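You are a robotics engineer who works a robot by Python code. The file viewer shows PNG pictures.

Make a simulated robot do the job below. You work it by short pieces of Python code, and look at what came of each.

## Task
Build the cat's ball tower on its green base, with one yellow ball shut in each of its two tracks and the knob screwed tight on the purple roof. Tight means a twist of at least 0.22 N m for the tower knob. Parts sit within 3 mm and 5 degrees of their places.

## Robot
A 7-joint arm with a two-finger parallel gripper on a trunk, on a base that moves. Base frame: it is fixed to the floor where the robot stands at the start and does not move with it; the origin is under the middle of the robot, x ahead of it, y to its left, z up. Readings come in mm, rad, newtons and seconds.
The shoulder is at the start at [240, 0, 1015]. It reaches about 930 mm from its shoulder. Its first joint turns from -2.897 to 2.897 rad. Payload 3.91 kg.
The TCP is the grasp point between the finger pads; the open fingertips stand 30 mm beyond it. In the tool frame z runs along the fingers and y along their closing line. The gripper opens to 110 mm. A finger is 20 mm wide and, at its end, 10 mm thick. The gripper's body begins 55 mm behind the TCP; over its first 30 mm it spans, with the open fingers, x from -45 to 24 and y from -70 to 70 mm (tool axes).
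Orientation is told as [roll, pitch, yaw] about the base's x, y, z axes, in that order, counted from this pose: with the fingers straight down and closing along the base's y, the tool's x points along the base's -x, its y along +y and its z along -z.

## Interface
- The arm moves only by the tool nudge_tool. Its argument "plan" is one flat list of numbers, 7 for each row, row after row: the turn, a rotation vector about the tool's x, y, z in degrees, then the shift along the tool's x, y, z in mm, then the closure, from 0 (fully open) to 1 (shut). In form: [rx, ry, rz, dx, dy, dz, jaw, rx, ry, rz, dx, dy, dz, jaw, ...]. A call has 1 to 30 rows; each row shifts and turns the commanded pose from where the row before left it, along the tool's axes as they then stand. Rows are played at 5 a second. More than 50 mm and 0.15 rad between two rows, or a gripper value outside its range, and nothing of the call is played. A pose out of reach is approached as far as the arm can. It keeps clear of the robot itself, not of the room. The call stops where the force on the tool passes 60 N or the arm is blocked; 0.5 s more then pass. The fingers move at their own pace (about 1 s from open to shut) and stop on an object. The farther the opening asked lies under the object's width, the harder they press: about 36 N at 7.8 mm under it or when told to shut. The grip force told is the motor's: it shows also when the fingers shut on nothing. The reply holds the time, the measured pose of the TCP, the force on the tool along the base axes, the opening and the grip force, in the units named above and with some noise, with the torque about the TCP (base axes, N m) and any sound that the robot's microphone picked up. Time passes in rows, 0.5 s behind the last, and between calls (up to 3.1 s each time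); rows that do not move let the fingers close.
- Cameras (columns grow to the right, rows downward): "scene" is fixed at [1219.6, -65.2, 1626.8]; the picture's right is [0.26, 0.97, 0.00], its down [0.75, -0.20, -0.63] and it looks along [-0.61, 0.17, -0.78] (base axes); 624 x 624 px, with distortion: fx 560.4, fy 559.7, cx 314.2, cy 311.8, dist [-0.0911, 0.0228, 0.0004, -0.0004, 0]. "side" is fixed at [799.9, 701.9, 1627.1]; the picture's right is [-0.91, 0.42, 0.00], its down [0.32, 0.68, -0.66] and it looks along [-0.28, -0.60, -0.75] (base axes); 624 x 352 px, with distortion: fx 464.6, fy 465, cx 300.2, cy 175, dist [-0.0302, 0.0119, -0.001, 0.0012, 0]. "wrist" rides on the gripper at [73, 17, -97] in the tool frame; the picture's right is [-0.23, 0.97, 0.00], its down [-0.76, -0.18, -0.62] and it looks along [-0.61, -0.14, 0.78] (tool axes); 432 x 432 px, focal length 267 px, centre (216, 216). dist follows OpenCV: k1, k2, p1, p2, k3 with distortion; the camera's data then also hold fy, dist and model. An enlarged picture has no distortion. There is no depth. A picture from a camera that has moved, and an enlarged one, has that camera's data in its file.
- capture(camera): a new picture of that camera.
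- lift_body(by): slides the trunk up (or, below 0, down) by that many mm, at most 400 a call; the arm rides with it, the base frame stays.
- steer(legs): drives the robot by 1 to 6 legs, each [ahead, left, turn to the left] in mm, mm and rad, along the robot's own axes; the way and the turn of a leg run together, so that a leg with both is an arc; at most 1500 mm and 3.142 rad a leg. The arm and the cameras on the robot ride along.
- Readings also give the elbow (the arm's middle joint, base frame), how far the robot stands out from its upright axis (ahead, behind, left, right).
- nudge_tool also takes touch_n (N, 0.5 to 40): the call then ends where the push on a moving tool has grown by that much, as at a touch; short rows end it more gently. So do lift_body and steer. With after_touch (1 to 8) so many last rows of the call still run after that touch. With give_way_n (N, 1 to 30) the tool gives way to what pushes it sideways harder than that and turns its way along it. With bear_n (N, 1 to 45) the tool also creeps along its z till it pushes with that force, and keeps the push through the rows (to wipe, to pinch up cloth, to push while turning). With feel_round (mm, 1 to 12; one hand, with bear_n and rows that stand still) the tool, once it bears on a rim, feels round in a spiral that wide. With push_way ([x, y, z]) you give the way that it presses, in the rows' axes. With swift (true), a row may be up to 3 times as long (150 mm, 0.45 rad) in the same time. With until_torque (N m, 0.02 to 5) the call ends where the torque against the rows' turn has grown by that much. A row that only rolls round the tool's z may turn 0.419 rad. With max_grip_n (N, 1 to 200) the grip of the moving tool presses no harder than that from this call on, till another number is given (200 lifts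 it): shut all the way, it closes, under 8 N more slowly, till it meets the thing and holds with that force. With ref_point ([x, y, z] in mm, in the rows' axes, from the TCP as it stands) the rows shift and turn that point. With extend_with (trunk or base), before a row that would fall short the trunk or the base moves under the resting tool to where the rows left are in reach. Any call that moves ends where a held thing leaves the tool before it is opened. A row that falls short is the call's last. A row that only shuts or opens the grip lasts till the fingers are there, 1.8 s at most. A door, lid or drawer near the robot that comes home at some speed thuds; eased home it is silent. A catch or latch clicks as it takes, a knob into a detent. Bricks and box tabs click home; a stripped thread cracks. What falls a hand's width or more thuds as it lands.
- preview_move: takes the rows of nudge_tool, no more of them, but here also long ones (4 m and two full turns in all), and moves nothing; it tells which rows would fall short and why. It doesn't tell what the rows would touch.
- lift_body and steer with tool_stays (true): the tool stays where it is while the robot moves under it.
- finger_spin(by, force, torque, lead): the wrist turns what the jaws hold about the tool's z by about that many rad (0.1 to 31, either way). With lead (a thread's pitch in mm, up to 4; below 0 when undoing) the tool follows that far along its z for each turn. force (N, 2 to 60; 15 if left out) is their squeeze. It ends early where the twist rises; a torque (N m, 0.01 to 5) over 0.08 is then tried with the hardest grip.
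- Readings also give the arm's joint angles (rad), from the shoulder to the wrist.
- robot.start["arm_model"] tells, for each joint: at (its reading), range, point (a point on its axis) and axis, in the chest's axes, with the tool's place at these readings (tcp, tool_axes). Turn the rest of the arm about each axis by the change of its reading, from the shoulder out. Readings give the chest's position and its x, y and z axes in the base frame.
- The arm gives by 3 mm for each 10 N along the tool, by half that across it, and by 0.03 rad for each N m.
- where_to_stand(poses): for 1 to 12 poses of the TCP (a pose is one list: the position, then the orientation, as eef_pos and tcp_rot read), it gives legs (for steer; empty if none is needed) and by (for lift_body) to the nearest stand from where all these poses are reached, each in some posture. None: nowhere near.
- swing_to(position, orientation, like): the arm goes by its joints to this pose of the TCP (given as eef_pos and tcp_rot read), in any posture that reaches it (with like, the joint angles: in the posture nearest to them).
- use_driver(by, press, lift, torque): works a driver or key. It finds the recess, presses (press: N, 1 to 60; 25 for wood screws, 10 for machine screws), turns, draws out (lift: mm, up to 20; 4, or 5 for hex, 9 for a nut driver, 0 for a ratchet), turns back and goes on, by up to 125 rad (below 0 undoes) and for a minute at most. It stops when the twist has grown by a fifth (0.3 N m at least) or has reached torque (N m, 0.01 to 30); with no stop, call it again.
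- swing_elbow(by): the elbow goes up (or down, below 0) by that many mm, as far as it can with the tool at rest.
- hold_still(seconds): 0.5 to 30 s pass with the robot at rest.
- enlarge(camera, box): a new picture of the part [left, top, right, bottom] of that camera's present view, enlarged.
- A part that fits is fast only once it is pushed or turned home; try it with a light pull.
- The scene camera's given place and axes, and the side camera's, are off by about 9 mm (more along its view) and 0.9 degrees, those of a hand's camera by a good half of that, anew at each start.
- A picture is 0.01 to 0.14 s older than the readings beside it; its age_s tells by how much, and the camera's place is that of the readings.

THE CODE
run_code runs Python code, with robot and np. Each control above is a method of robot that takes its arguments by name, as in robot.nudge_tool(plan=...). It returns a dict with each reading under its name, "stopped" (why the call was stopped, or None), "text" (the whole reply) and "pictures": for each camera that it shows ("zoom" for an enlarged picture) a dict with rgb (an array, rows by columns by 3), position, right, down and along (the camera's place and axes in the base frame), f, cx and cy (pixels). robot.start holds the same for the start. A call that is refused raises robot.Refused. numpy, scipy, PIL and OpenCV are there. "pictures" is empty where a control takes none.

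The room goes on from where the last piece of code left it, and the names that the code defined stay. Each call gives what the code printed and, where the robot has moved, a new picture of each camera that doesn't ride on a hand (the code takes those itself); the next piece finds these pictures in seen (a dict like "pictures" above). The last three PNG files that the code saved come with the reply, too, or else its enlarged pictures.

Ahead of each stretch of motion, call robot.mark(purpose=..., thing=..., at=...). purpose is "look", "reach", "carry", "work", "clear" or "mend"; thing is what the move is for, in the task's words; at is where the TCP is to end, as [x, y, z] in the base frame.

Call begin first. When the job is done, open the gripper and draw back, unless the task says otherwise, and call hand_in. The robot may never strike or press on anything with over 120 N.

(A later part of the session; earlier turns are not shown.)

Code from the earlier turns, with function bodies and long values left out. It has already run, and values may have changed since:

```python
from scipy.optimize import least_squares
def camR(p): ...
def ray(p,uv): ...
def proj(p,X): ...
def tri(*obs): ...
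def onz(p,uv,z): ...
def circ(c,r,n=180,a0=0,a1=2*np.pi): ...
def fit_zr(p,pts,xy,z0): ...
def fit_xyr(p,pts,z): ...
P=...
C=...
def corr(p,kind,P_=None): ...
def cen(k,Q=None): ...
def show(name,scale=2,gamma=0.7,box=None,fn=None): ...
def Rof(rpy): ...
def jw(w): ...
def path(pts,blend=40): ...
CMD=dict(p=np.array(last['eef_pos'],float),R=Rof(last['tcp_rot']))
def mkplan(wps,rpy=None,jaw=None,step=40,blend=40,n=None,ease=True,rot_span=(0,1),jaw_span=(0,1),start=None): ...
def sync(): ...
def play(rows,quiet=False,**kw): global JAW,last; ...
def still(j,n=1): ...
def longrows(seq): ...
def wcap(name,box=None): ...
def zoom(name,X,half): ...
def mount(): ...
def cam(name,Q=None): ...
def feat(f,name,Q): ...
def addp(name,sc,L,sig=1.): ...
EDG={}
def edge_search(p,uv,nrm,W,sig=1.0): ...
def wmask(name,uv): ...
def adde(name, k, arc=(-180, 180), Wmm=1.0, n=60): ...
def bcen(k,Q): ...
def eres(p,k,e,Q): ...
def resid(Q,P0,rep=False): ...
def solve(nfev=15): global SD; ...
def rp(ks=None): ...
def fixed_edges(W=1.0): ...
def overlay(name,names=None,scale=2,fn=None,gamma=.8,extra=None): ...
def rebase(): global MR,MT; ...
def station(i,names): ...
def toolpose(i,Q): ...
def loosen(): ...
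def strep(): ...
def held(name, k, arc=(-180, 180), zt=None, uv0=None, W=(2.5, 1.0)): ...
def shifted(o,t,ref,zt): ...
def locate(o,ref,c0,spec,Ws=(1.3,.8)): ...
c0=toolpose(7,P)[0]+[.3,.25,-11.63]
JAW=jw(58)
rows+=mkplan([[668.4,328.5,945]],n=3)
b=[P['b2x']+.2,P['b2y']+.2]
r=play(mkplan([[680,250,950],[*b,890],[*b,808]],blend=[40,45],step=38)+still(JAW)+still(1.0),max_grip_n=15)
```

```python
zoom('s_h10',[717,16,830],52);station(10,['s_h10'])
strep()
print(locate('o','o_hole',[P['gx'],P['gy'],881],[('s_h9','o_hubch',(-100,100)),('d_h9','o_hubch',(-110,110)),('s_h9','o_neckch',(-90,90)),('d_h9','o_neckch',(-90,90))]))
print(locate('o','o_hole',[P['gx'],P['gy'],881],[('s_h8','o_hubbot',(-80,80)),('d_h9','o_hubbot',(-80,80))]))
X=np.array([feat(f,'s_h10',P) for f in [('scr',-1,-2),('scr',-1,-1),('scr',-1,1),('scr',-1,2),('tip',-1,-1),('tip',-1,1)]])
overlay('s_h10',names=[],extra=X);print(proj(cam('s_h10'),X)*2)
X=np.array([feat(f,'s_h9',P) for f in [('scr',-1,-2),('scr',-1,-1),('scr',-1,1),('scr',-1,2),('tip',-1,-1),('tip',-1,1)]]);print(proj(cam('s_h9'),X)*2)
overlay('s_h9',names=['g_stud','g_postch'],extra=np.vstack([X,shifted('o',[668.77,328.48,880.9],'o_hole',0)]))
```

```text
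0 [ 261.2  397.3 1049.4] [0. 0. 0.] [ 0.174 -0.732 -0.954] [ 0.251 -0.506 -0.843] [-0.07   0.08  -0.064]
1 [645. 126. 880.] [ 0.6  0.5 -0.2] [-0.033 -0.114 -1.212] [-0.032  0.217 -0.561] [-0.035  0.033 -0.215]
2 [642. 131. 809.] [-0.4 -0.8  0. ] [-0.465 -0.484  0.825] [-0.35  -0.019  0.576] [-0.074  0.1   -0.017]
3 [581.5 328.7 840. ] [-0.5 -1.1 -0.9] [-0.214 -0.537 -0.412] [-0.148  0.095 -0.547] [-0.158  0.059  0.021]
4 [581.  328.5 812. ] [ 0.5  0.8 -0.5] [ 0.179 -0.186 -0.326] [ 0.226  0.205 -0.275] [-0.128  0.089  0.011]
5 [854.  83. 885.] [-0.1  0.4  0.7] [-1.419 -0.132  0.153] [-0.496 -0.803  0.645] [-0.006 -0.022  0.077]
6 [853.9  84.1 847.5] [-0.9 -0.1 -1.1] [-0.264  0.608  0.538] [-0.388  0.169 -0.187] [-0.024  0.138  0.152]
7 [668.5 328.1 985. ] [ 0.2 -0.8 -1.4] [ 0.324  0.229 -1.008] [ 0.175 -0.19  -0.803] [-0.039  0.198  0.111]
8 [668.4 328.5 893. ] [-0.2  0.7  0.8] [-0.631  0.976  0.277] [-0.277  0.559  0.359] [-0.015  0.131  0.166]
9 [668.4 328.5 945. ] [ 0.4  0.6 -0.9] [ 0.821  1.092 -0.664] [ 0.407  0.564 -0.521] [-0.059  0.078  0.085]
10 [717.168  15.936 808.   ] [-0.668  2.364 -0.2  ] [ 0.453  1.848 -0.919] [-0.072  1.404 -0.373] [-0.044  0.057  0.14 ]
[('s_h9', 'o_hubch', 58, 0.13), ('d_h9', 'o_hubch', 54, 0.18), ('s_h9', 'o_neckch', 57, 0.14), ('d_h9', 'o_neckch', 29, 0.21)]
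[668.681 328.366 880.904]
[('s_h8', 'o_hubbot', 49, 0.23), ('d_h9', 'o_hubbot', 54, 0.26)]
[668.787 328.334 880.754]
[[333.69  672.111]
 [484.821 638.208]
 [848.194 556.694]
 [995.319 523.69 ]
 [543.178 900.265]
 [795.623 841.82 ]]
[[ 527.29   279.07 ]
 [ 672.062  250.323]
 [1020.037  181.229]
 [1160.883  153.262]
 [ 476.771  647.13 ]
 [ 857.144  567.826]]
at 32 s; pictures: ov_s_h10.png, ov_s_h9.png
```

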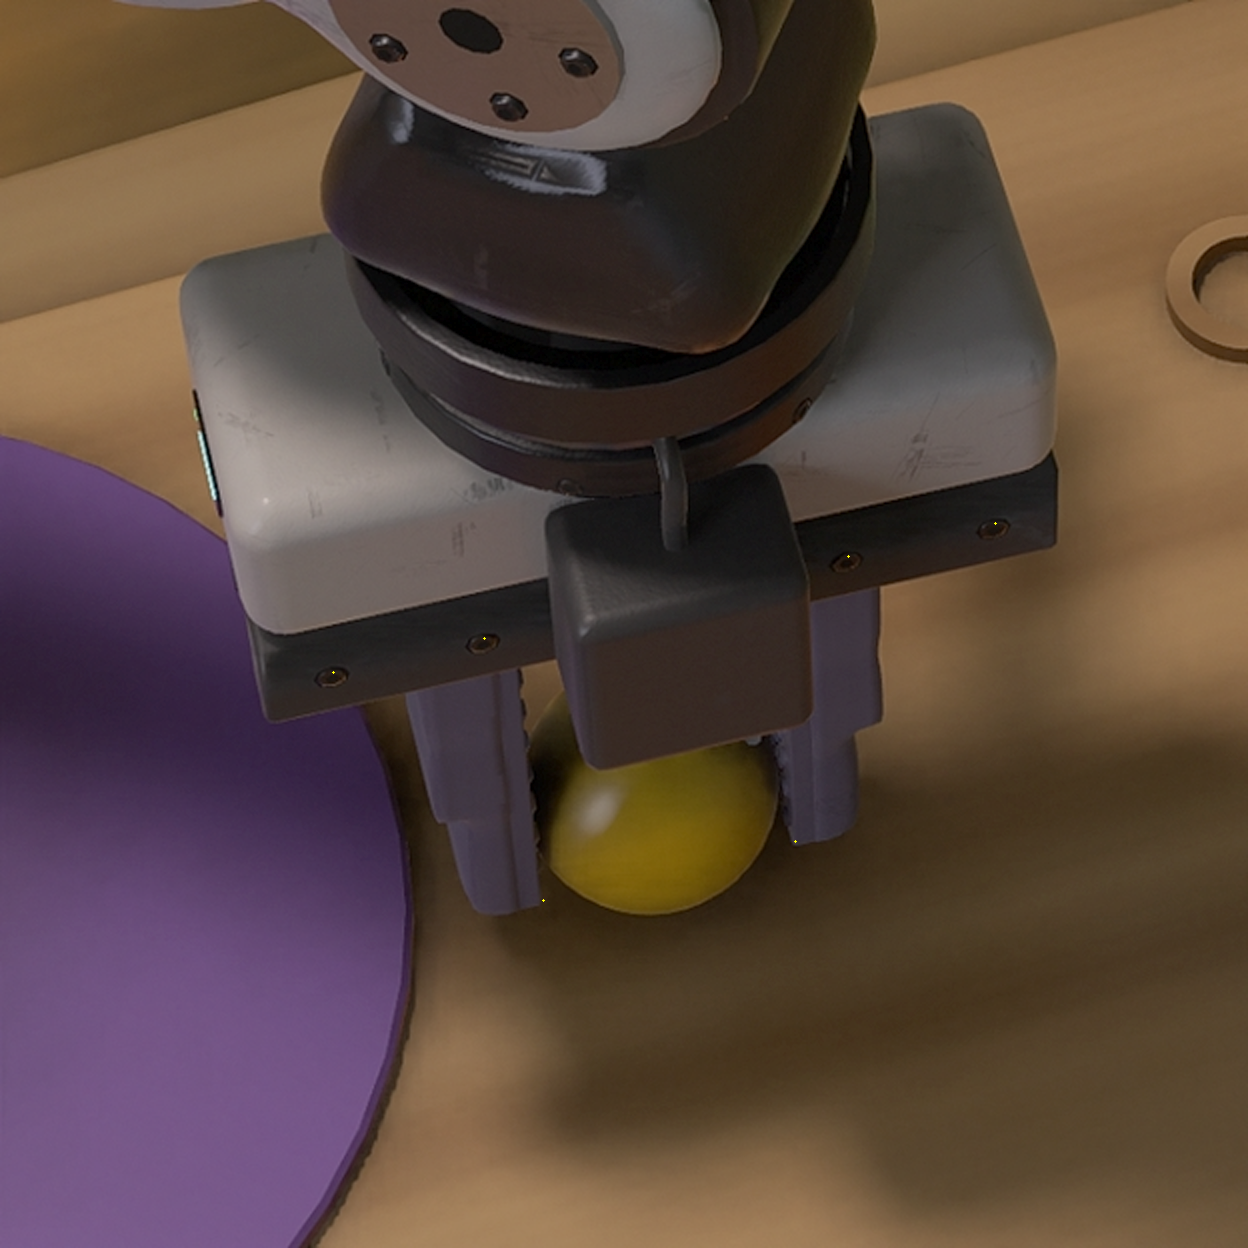

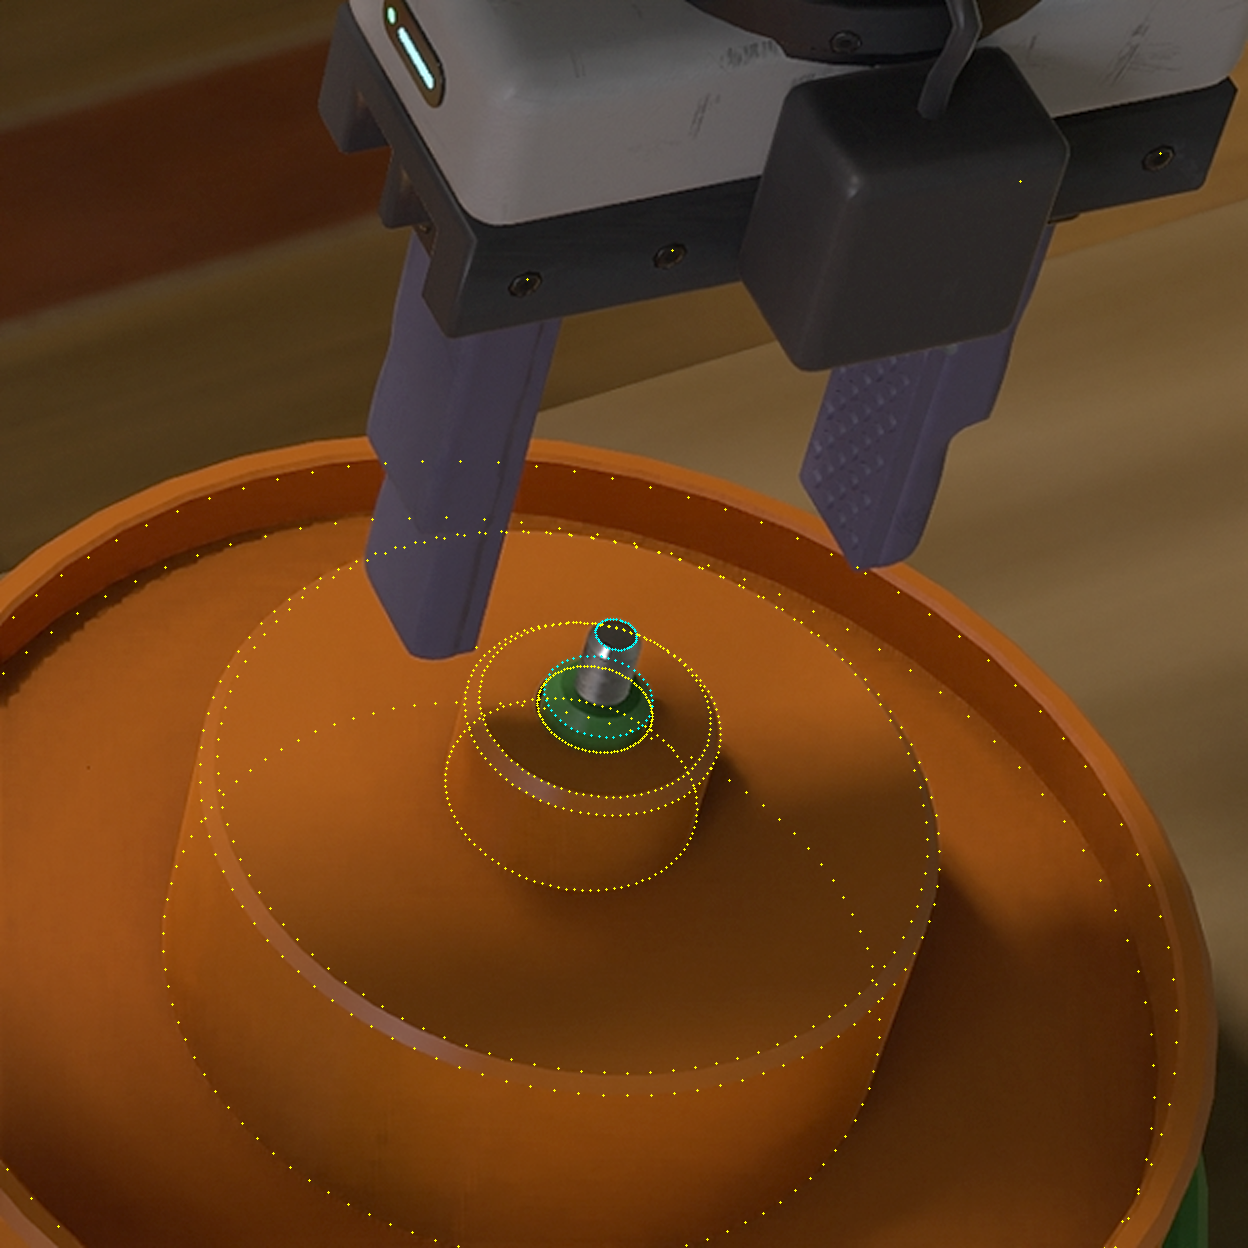

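```python
loosen()
addp('s_h10',2,[(('scr',-1,-2),(331.5,676.5)),(('scr',-1,-1),(483,643)),(('scr',-1,1),(846.5,561)),(('scr',-1,2),(993,528)),(('tip',-1,-1),(540,905)),(('tip',-1,1),(794,845))])
addp('s_h9',2,[(('scr',-1,-2),(525.5,284)),(('scr',-1,-1),(669.5,255.5)),(('scr',-1,2),(1158.5,157.5)),(('tip',-1,-1),(475,651)),(('tip',-1,1),(856,570))])
addp('w_9',2,[('cA',(46,80))],1)
adde('w_10','p_colbot',(-60,60),1.5);adde('w_10','p_hole',Wmm=1.5);adde('w_9a','g_stud',Wmm=.8);adde('w_8a','g_stud',Wmm=.8);EDG.pop(('w_8a','g_stud'),None)
addp('w_8a',2,[('g_stud',(421.5,529.5))],1.)
solve();strep();rp(['gx','gy','g_stud_z','b2x','b2y','bz','px','py','p_hole_z','p_colbot_z','kx','ky','k_top_z','k_fl_z'])
t10=toolpose(10,P)[0];P0_=dict(P)
CMD['p']=t10.copy();CMD['R']=Rof([-0.001,0.0015,0.0022])
dzb=t10[2]-P['bz'];print('ball under tcp',dzb,'ball x off',P['b2x']-t10[0])
tx=P['gx']-77.8-(P['b2x']-t10[0]);ty=P['gy']
robot.mark(purpose='carry',thing='second yellow ball',at=[tx,ty,836+dzb])
r=play(mkplan([[t10[0],t10[1],860],[630,215,912],[tx,ty,915],[tx,ty,885]],rpy=[0,0,0],blend=[35,50,25],step=38))
wcap('w_11');wcap('w_11a',[100,60,332,292]);zoom('s_h11',[600,328.7,900],52);station(11,['w_11','w_11a','s_h11'])
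XO=shifted('o',[P['gx'],P['gy'],P['g_stud_z']-17.05],'o_hole',0)
overlay('w_11a',names=[],extra=XO);show('s_h11')
```

```text
w_0 ('tip', -1, 1) [0.777 2.886]
d_pu b1 52 -0.21 0.49
d_pu b2 59 -0.35 0.7
d_h1 b2 59 0.1 0.73
w_1a b1 60 0.27 0.89
d_post g_postbot 49 0.19 0.53
w_9a g_stud 28 -5.21 5.21
cost 146.14209435415842
0 [ 261.2  397.3 1049.4] [0. 0. 0.] [ 0.174 -0.732 -0.954] [ 0.219 -0.426 -0.726] [-0.066  0.08  -0.063]
1 [645. 126. 880.] [ 0.6  0.5 -0.2] [-0.033 -0.114 -1.212] [-0.009  0.397 -0.298] [-0.038  0.012 -0.173]
2 [642. 131. 809.] [-0.4 -0.8  0. ] [-0.465 -0.484  0.825] [-0.277  0.078  0.64 ] [-0.074  0.099 -0.017]
3 [581.5 328.7 840. ] [-0.5 -1.1 -0.9] [-0.214 -0.537 -0.412] [-0.173  0.274 -0.339] [-0.158  0.048  0.029]
4 [581.  328.5 812. ] [ 0.5  0.8 -0.5] [ 0.179 -0.186 -0.326] [ 0.226  0.205 -0.275] [-0.128  0.089  0.011]
5 [854.  83. 885.] [-0.1  0.4  0.7] [-1.419 -0.132  0.153] [-0.471 -0.581  0.941] [-0.008 -0.036  0.08 ]
6 [853.9  84.1 847.5] [-0.9 -0.1 -1.1] [-0.264  0.608  0.538] [-0.388  0.169 -0.187] [-0.024  0.138  0.152]
7 [668.5 328.1 985. ] [ 0.2 -0.8 -1.4] [ 0.324  0.229 -1.008] [ 0.175 -0.19  -0.803] [-0.039  0.198  0.111]
8 [668.4 328.5 893. ] [-0.2  0.7  0.8] [-0.631  0.976  0.277] [-0.168 -0.037  0.548] [-0.014  0.131  0.166]
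9 [668.4 328.5 945. ] [ 0.4  0.6 -0.9] [ 0.821  1.092 -0.664] [ 0.287  0.642 -1.059] [-0.005  0.119  0.071]
10 [717.168  15.936 808.   ] [-0.668  2.364 -0.2  ] [ 0.453  1.848 -0.919] [-0.118  1.156 -0.979] [-0.056  0.073  0.104]
gx=668.66(0.27), gy=328.55(0.28), g_stud_z=898.14(0.37), b2x=716.90(0.33), b2y=15.82(0.35), bz=787.38(0.41), px=701.22(0.41), py=-113.36(0.47), p_hole_z=791.70(0.45), p_colbot_z=771.84(0.50), kx=900.17(0.49), ky=-121.24(0.52), k_top_z=794.33(0.48), k_fl_z=772.22(0.53)
ball under tcp 19.6425510625196 ball x off -0.14606082631507888
time: 34.8
eef_pos: [591.8, 326.2, 884.7]
tcp_rot: [-0.001, 0.002, 0.002]
force: [-0.3, 1.0, 0.4]
torque: [0.01, -0.01, 0.01]
gripper_width: 36.6
grip_force: 13.2
joint angles: [0.195, 1.726, -1.491, 1.862, -1.396, 1.602, -1.468]
elbow: [595.5, -34.2, 1073.6]
joints allow a turn about the tool's z of: [4.538, -1.571]
trunk travel left (down, up): [-529.0, 153.0]
robot x, y, heading: [-0.7, -0.9, 0.001]
stands out: [670.0, 340.0, 383.0, 340.0]
chest position: [139.7, -0.7, 1014.7]
chest axes: [[1.0, 0.0, 0.0], [0.0, 1.0, 0.0], [0.0, 0.0, 1.0]]
stopped: None | cmd [591.011 328.551 885.   ] pics []
at 35 s; pictures: scene, side, ov_w_11a.png, sh_s_h11.png
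```

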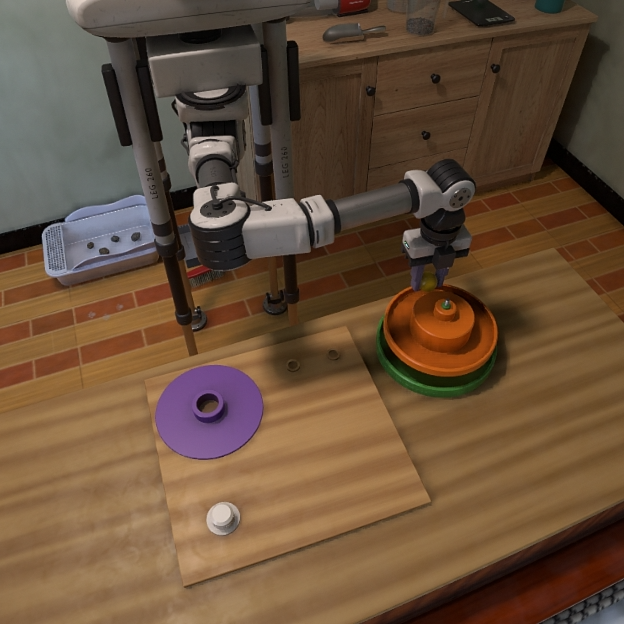

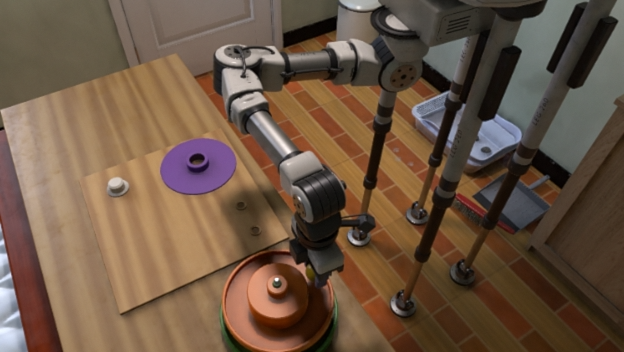

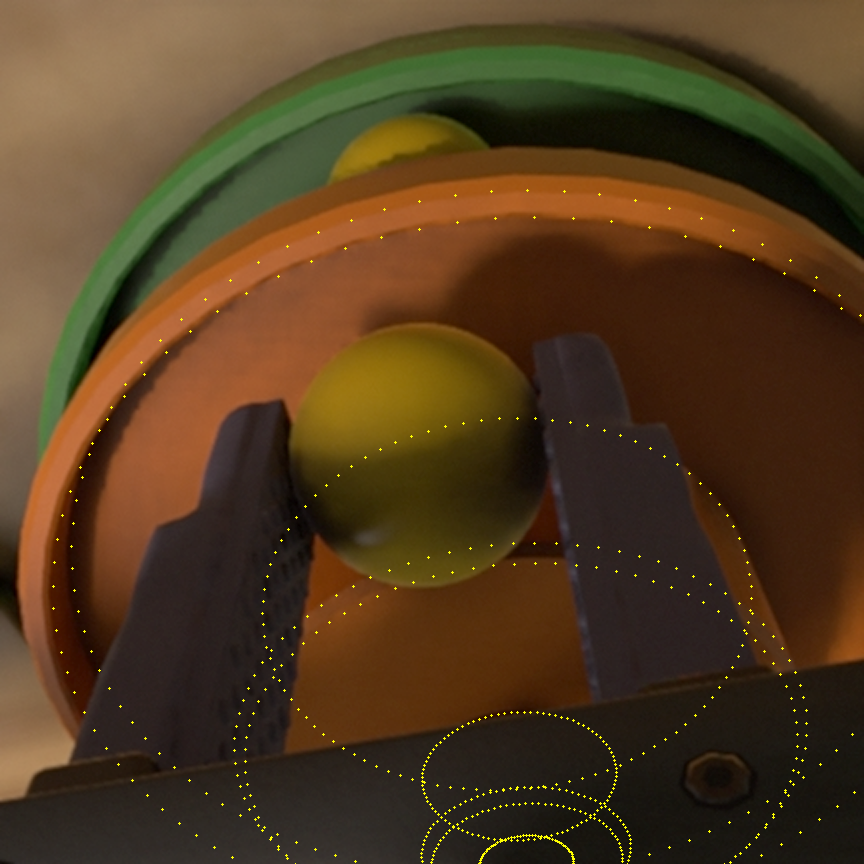

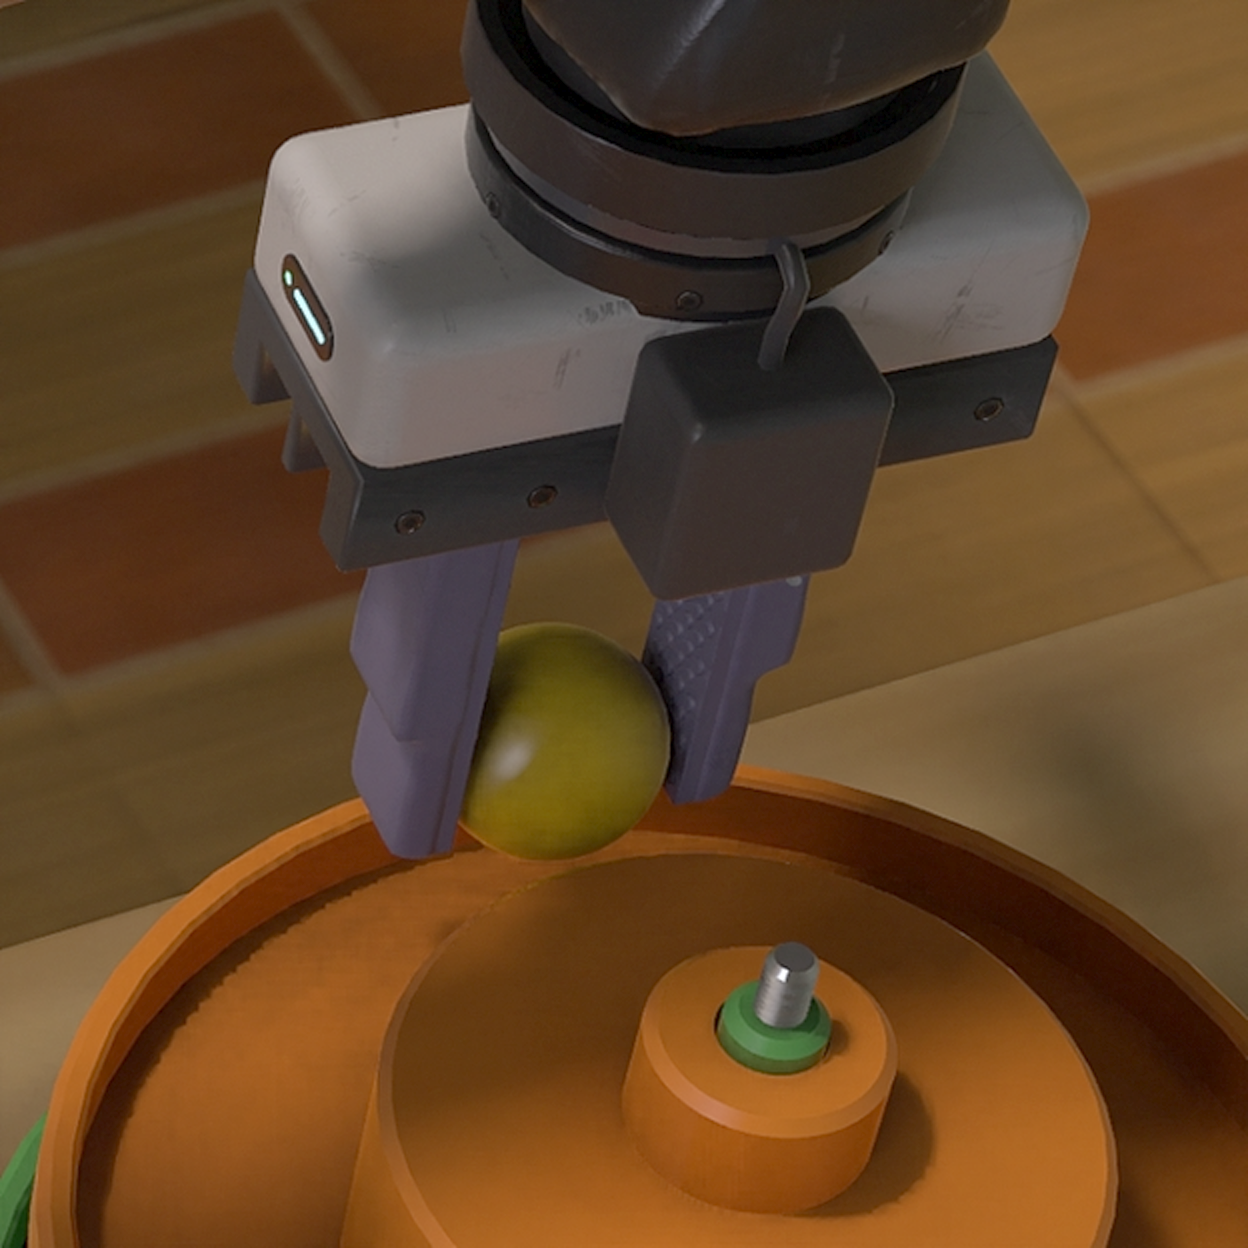

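```python
EDG.pop(('w_9a','g_stud'),None)
addp('s_h11',2,[(('scr',-1,-2),(410,521.5)),(('scr',-1,-1),(542,496)),(('scr',-1,2),(989.5,408.5)),(('tip',-1,-1),(452,851)),(('tip',-1,1),(678,804))]);loosen()
addp('w_9',2,[('g_stud',(425,325))],1.)
solve();t11=toolpose(11,P)[0];print(t11,CMD['p']);CMD['p']=t11.copy()
robot.mark(purpose='carry',thing='second yellow ball',at=[tx,ty,856])
r=play(mkplan([[tx,ty,872],[tx,ty,856]],n=5,blend=5)+still(1.0)+still(jw(47)))
wcap('w_12');station(12,['w_12'])
assert r['stopped'] is None and np.linalg.norm(r['force'])<3
robot.mark(purpose='clear',thing='second yellow ball',at=[tx,ty,908])
r=play(mkplan([[tx,ty,908]],n=3),quiet=True)
pp=[P['px'],P['py']]
robot.mark(purpose='reach',thing='purple roof',at=[*pp,804])
r=play(mkplan([[610,230,915],[*pp,875],[*pp,838]],jaw=jw(78),blend=[40,32],step=42))
wcap('w_13');wcap('w_13a',[110,60,330,280]);zoom('s_h13',[*pp,840],56);station(13,['w_13','w_13a','s_h13'])
show('w_12');overlay('w_13a',names=[k for k in C if k[0]=='p'],scale=2);show('s_h13')
```

```text
w_0 ('tip', -1, 1) [0.835 2.981]
d_pu b1 52 -0.22 0.5
d_pu b2 59 -0.35 0.7
d_h1 b2 59 0.1 0.72
w_1a b1 60 0.25 0.89
d_post g_postbot 49 0.19 0.54
cost 128.30619764183152
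[591.511 327.29  885.05 ] [591.011 328.551 885.   ]
time: 36.7
eef_pos: [590.7, 327.1, 855.5]
tcp_rot: [0.002, 0.002, -0.001]
force: [-1.0, -0.4, 0.7]
mean force: [0.02, -0.21, 1.4]
torque: [0.04, -0.01, 0.0]
gripper_width: 46.4
grip_force: 0.1
joint angles: [0.19, 1.691, -1.539, 1.874, -1.445, 1.562, -1.456]
elbow: [598.8, -32.0, 1059.2]
joints allow a turn about the tool's z of: [4.538, -1.396]
trunk travel left (down, up): [-529.0, 153.0]
robot x, y, heading: [-0.7, -0.9, 0.001]
stands out: [669.0, 340.0, 385.0, 340.0]
chest position: [139.7, -0.7, 1014.6]
chest axes: [[1.0, 0.0, 0.0001], [0.0, 1.0, 0.0], [-0.0001, 0.0, 1.0]]
stopped: None | cmd [591.011 328.551 856.   ] pics []
time: 41.3
eef_pos: [699.9, -112.8, 836.7]
tcp_rot: [-0.001, -0.001, -0.006]
force: [0.4, -0.2, 0.2]
torque: [0.01, 0.03, -0.04]
gripper_width: 78.5
grip_force: 0.1
joint angles: [1.189, 1.559, -1.492, 1.906, -1.559, 1.651, -2.421]
elbow: [407.9, -322.8, 1014.5]
joints allow a turn about the tool's z of: [5.411, -0.524]
trunk travel left (down, up): [-529.0, 153.0]
robot x, y, heading: [-0.7, -0.9, 0.001]
stands out: [752.0, 340.0, 340.0, 389.0]
chest position: [140.1, 0.3, 1014.7]
chest axes: [[1.0, 0.0, 0.0], [0.0, 1.0, 0.0], [0.0, 0.0, 1.0]]
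stopped: None | cmd [ 701.229 -113.428  838.   ] pics []
at 41 s; pictures: scene, side, sh_w_12.png, ov_w_13a.png, sh_s_h13.png
```

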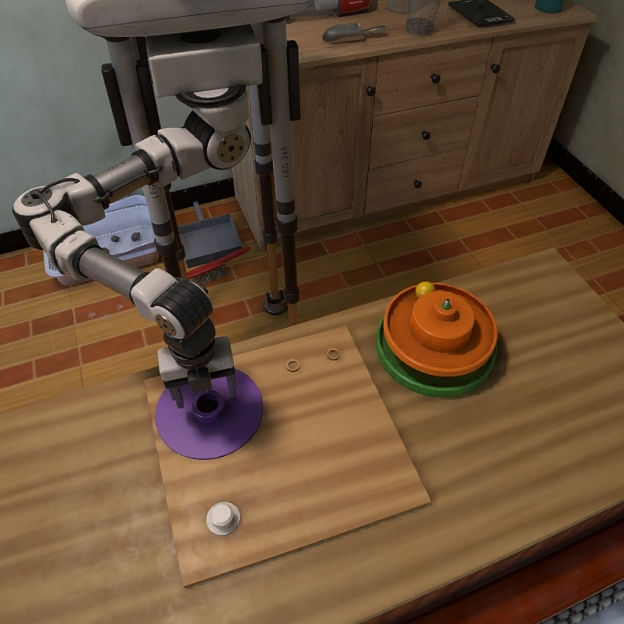

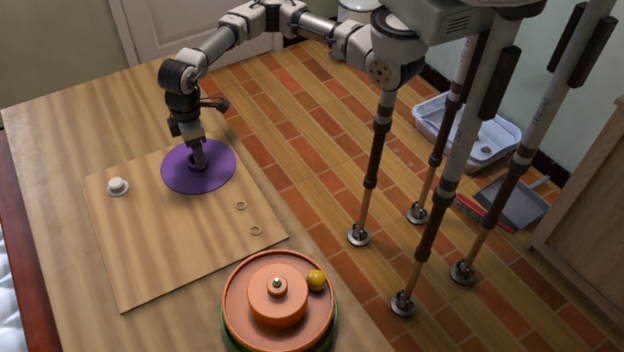

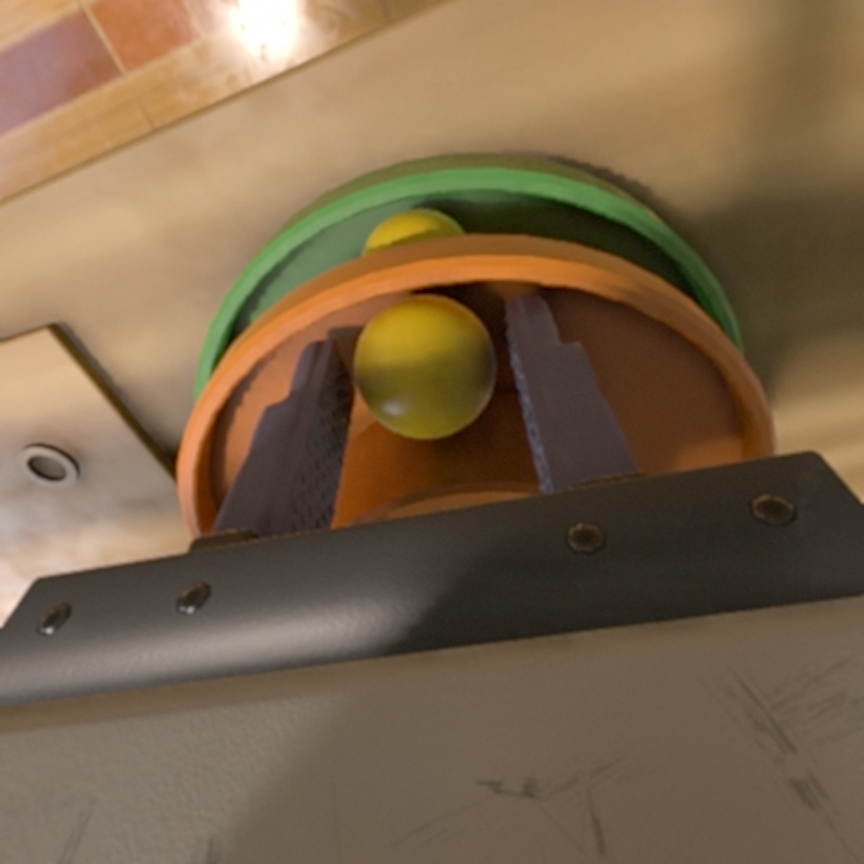

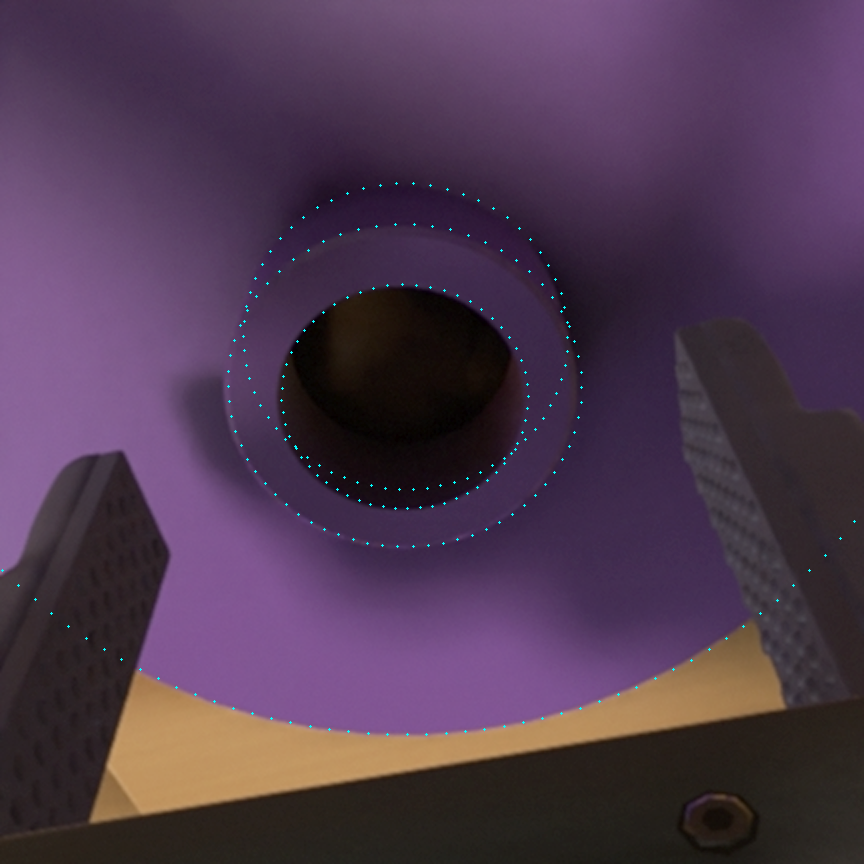

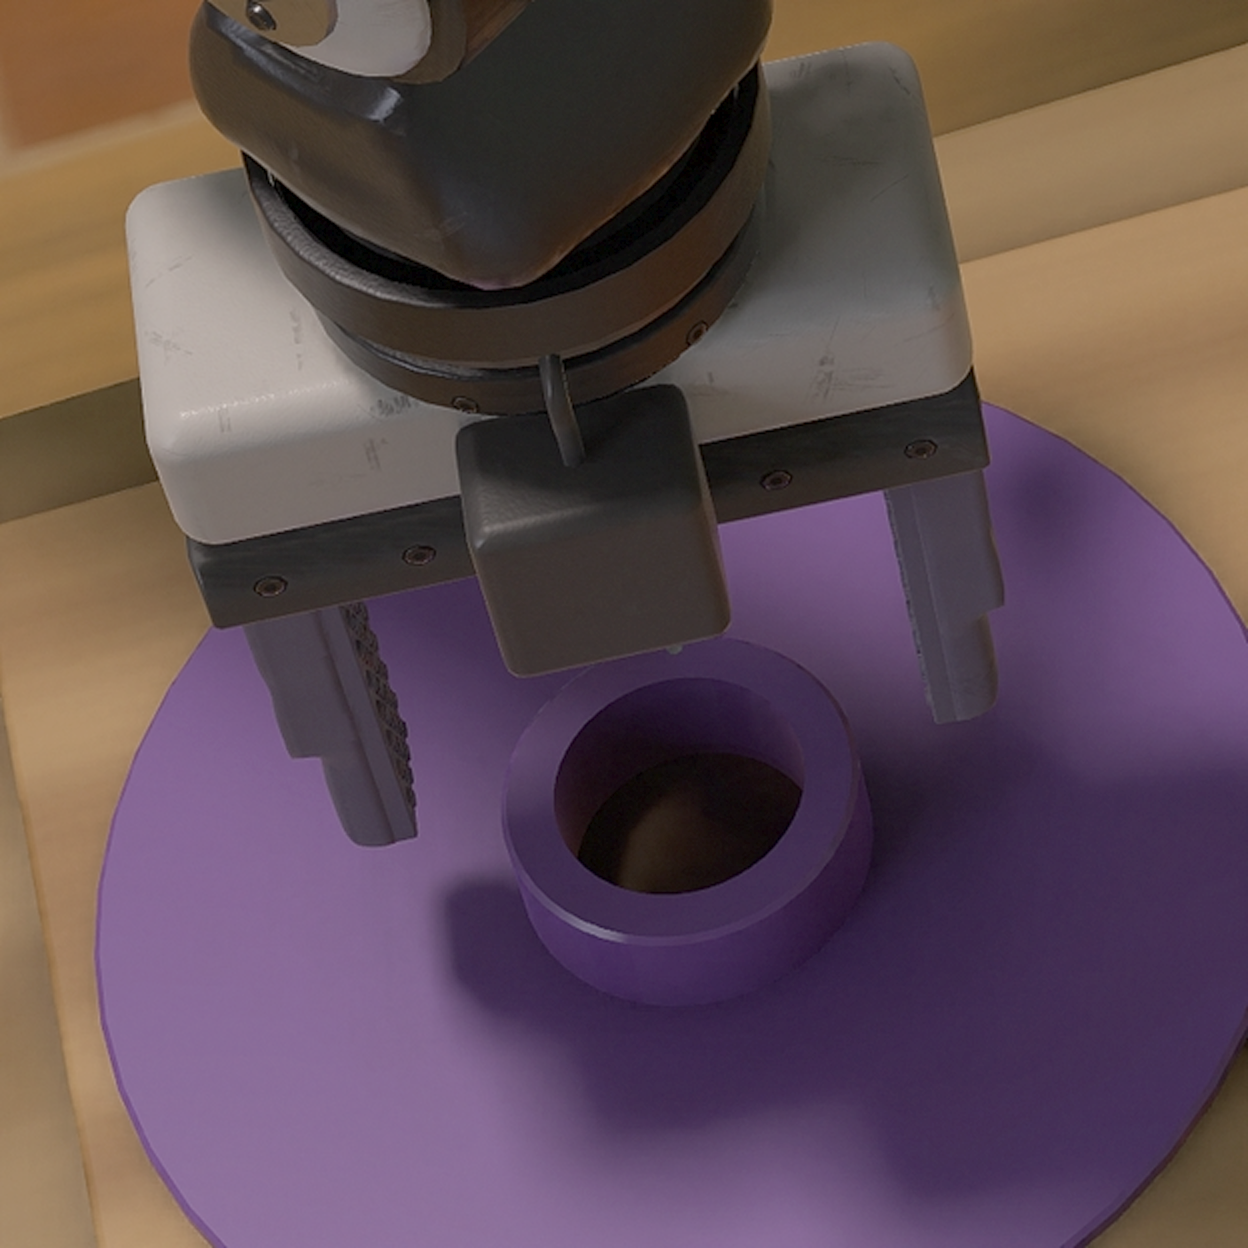

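```python
loosen()
addp('s_h13',2,[(('scr',-1,-2),(270,586.5)),(('scr',-1,-1),(419,554.5)),(('scr',-1,1),(776,480)),(('scr',-1,2),(921,449.5)),(('tip',-1,-1),(416,835)),(('tip',-1,1),(935,724))])
adde('w_13a','p_hole',Wmm=1.5);adde('w_13a','p_disc',(130,230),1.5)
solve();t13=toolpose(13,P)[0];print(t13,CMD['p']);rp(['gx','gy','g_stud_z','px','py','p_hole_z','p_colbot_z','kx','ky','k_top_z','k_fl_z'])
CMD['p']=(t13+CMD['p'])/2
g=[P['px'],P['py'],P['p_colbot_z']+32.7]
robot.mark(purpose='reach',thing='purple roof',at=g)
rows=mkplan([g],jaw=jw(72),n=4)
r=play(rows+still(jw(72))+still(1.0),max_grip_n=200)
wcap('w_14');wcap('w_14a',[120,100,310,290]);station(14,['w_14','w_14a'])
zt14=toolpose(14,P)[0][2]-P['p_hole_z']
off14=held('w_14a','p_hole',zt=zt14)
overlay('w_14a',names=[k for k in C if k[0]=='p'])
```

```text
w_0 ('tip', -1, 1) [0.779 2.996]
d_pu b1 52 -0.22 0.5
d_pu b2 59 -0.36 0.69
d_h1 b2 59 0.09 0.72
w_1a b1 60 0.25 0.89
d_post g_postbot 49 0.19 0.53
cost 131.93123041805828
[ 700.475 -112.722  837.222] [ 701.229 -113.428  838.   ]
gx=668.63(0.26), gy=328.55(0.27), g_stud_z=898.08(0.36), px=701.28(0.34), py=-113.80(0.37), p_hole_z=791.50(0.40), p_colbot_z=771.62(0.46), kx=900.42(0.41), ky=-121.66(0.42), k_top_z=794.10(0.45), k_fl_z=771.96(0.50)
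time: 43.8
eef_pos: [700.7, -113.1, 805.1]
tcp_rot: [0.001, -0.001, -0.002]
force: [-0.2, 0.7, -0.7]
mean force: [0.01, 0.15, 0.06]
torque: [0.03, 0.03, 0.03]
gripper_width: 55.0
grip_force: 35.7
joint angles: [1.196, 1.491, -1.543, 1.904, -1.637, 1.62, -2.431]
elbow: [403.1, -320.8, 989.4]
joints allow a turn about the tool's z of: [5.411, -0.524]
trunk travel left (down, up): [-529.0, 153.0]
robot x, y, heading: [-0.7, -0.9, 0.001]
stands out: [752.0, 340.0, 340.0, 391.0]
chest position: [140.4, 0.5, 1020.7]
chest axes: [[1.0, 0.0, 0.0], [0.0, 1.0, 0.0], [0.0, 0.0, 1.0]]
stopped: None | cmd [ 701.281 -113.799  804.321] pics []
w_14a p_hole offset from TCP (base axes): fixed z [  0.485  -0.045 -13.114] free [  0.298   0.008 -12.796] px [211.654 208.301] 86 0.2
at 44 s; pictures: scene, side, ov_w_14a.png
```

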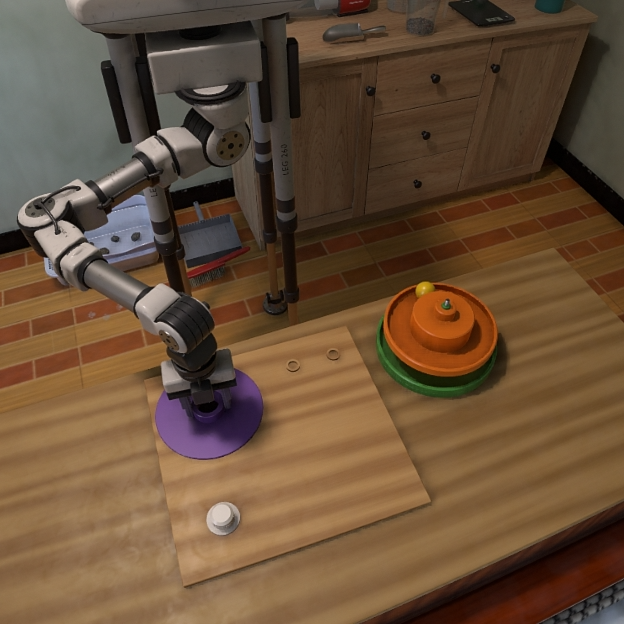

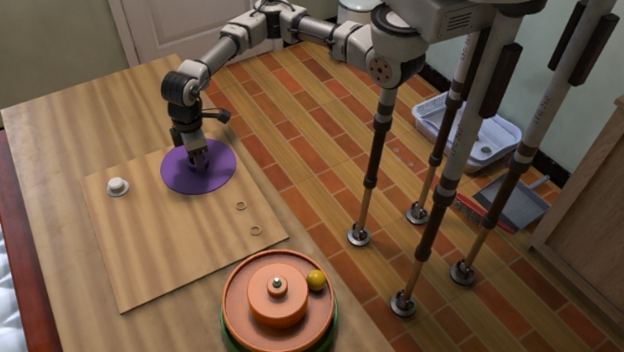

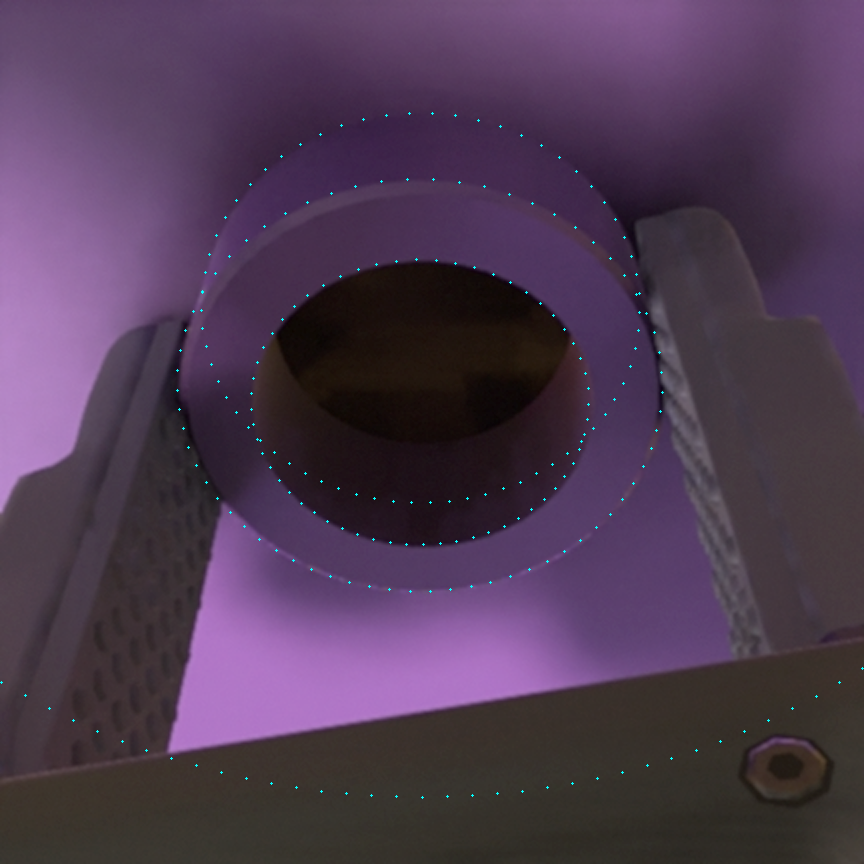

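```python
gx,gy=P['gx']-.4,P['gy']-.1
robot.mark(purpose='carry',thing='purple roof',at=[gx,gy,898])
r=play(mkplan([[g[0],g[1],860],[682,150,958],[gx,gy,960],[gx,gy,927]],blend=[40,60,22],step=36))
wcap('w_15');wcap('w_15a',[120,100,310,290]);zoom('s_h15',[668.5,328,900],70);zoom('d_h15',[668.5,328,900],85);station(15,['w_15','w_15a','s_h15','d_h15'])
off15=held('w_15a','p_hole',zt=12.9)
c0=toolpose(15,P)[0]+off15;print('model',c0,'post',P['gx'],P['gy'])
cr=locate('p','p_hole',c0,[('s_h15','p_colch',(-60,80)),('s_h15','p_hole',(-60,120)),('s_h15','p_disc',(80,280)),('d_h15','p_disc',(80,280))],Ws=(2,1));print('roof',cr)
co=locate('o','o_hole',[P['gx'],P['gy'],881],[('s_h9','o_hubch',(-100,100)),('d_h9','o_hubch',(-110,110)),('s_h11','o_neckch',(-90,90)),('d_h9','o_neckch',(-90,90))]);print('neck',co)
XO=shifted('o',co,'o_hole',0)
overlay('w_15a',names=['g_stud','g_postch'],extra=XO);overlay('s_h15',names=[],extra=shifted('p',cr,'p_hole',0));overlay('d_h15',names=[],extra=shifted('p',cr,'p_hole',0))
```

```text
time: 47.6
eef_pos: [667.3, 327.2, 927.2]
tcp_rot: [0.001, -0.001, -0.002]
force: [0.0, 0.3, -1.6]
torque: [0.01, 0.01, 0.04]
gripper_width: 55.0
grip_force: 36.1
joint angles: [0.171, 1.792, -1.501, 1.611, -1.347, 1.628, -1.684]
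elbow: [591.5, -23.2, 1103.7]
joints allow a turn about the tool's z of: [4.712, -1.222]
trunk travel left (down, up): [-536.0, 146.0]
robot x, y, heading: [-0.7, -0.9, 0.001]
stands out: [713.0, 340.0, 384.0, 340.0]
chest position: [140.5, 0.5, 1020.8]
chest axes: [[1.0, 0.0, -0.0001], [0.0, 1.0, 0.0], [0.0001, 0.0, 1.0]]
stopped: None | cmd [668.231 328.448 927.   ] pics []
w_15a p_hole offset from TCP (base axes): fixed z [  0.412   0.033 -12.9  ] free [  0.333   0.057 -12.767] px [211.656 208.45 ] 86 0.18
model [668.05  327.877 914.25 ] post 668.6313492171895 328.5479767803885
[('s_h15', 'p_colch', 38, 0.06), ('s_h15', 'p_hole', 55, 0.18), ('s_h15', 'p_disc', 43, 0.27), ('d_h15', 'p_disc', 37, 0.7)]
roof [667.99  328.141 914.325]
[('s_h9', 'o_hubch', 58, 0.14), ('d_h9', 'o_hubch', 54, 0.24), ('s_h11', 'o_neckch', 57, 0.13), ('d_h9', 'o_neckch', 29, 0.03)]
neck [668.497 328.42  881.06 ]
at 48 s; pictures: scene, side, ov_w_15a.png, ov_s_h15.png, ov_d_h15.png
```

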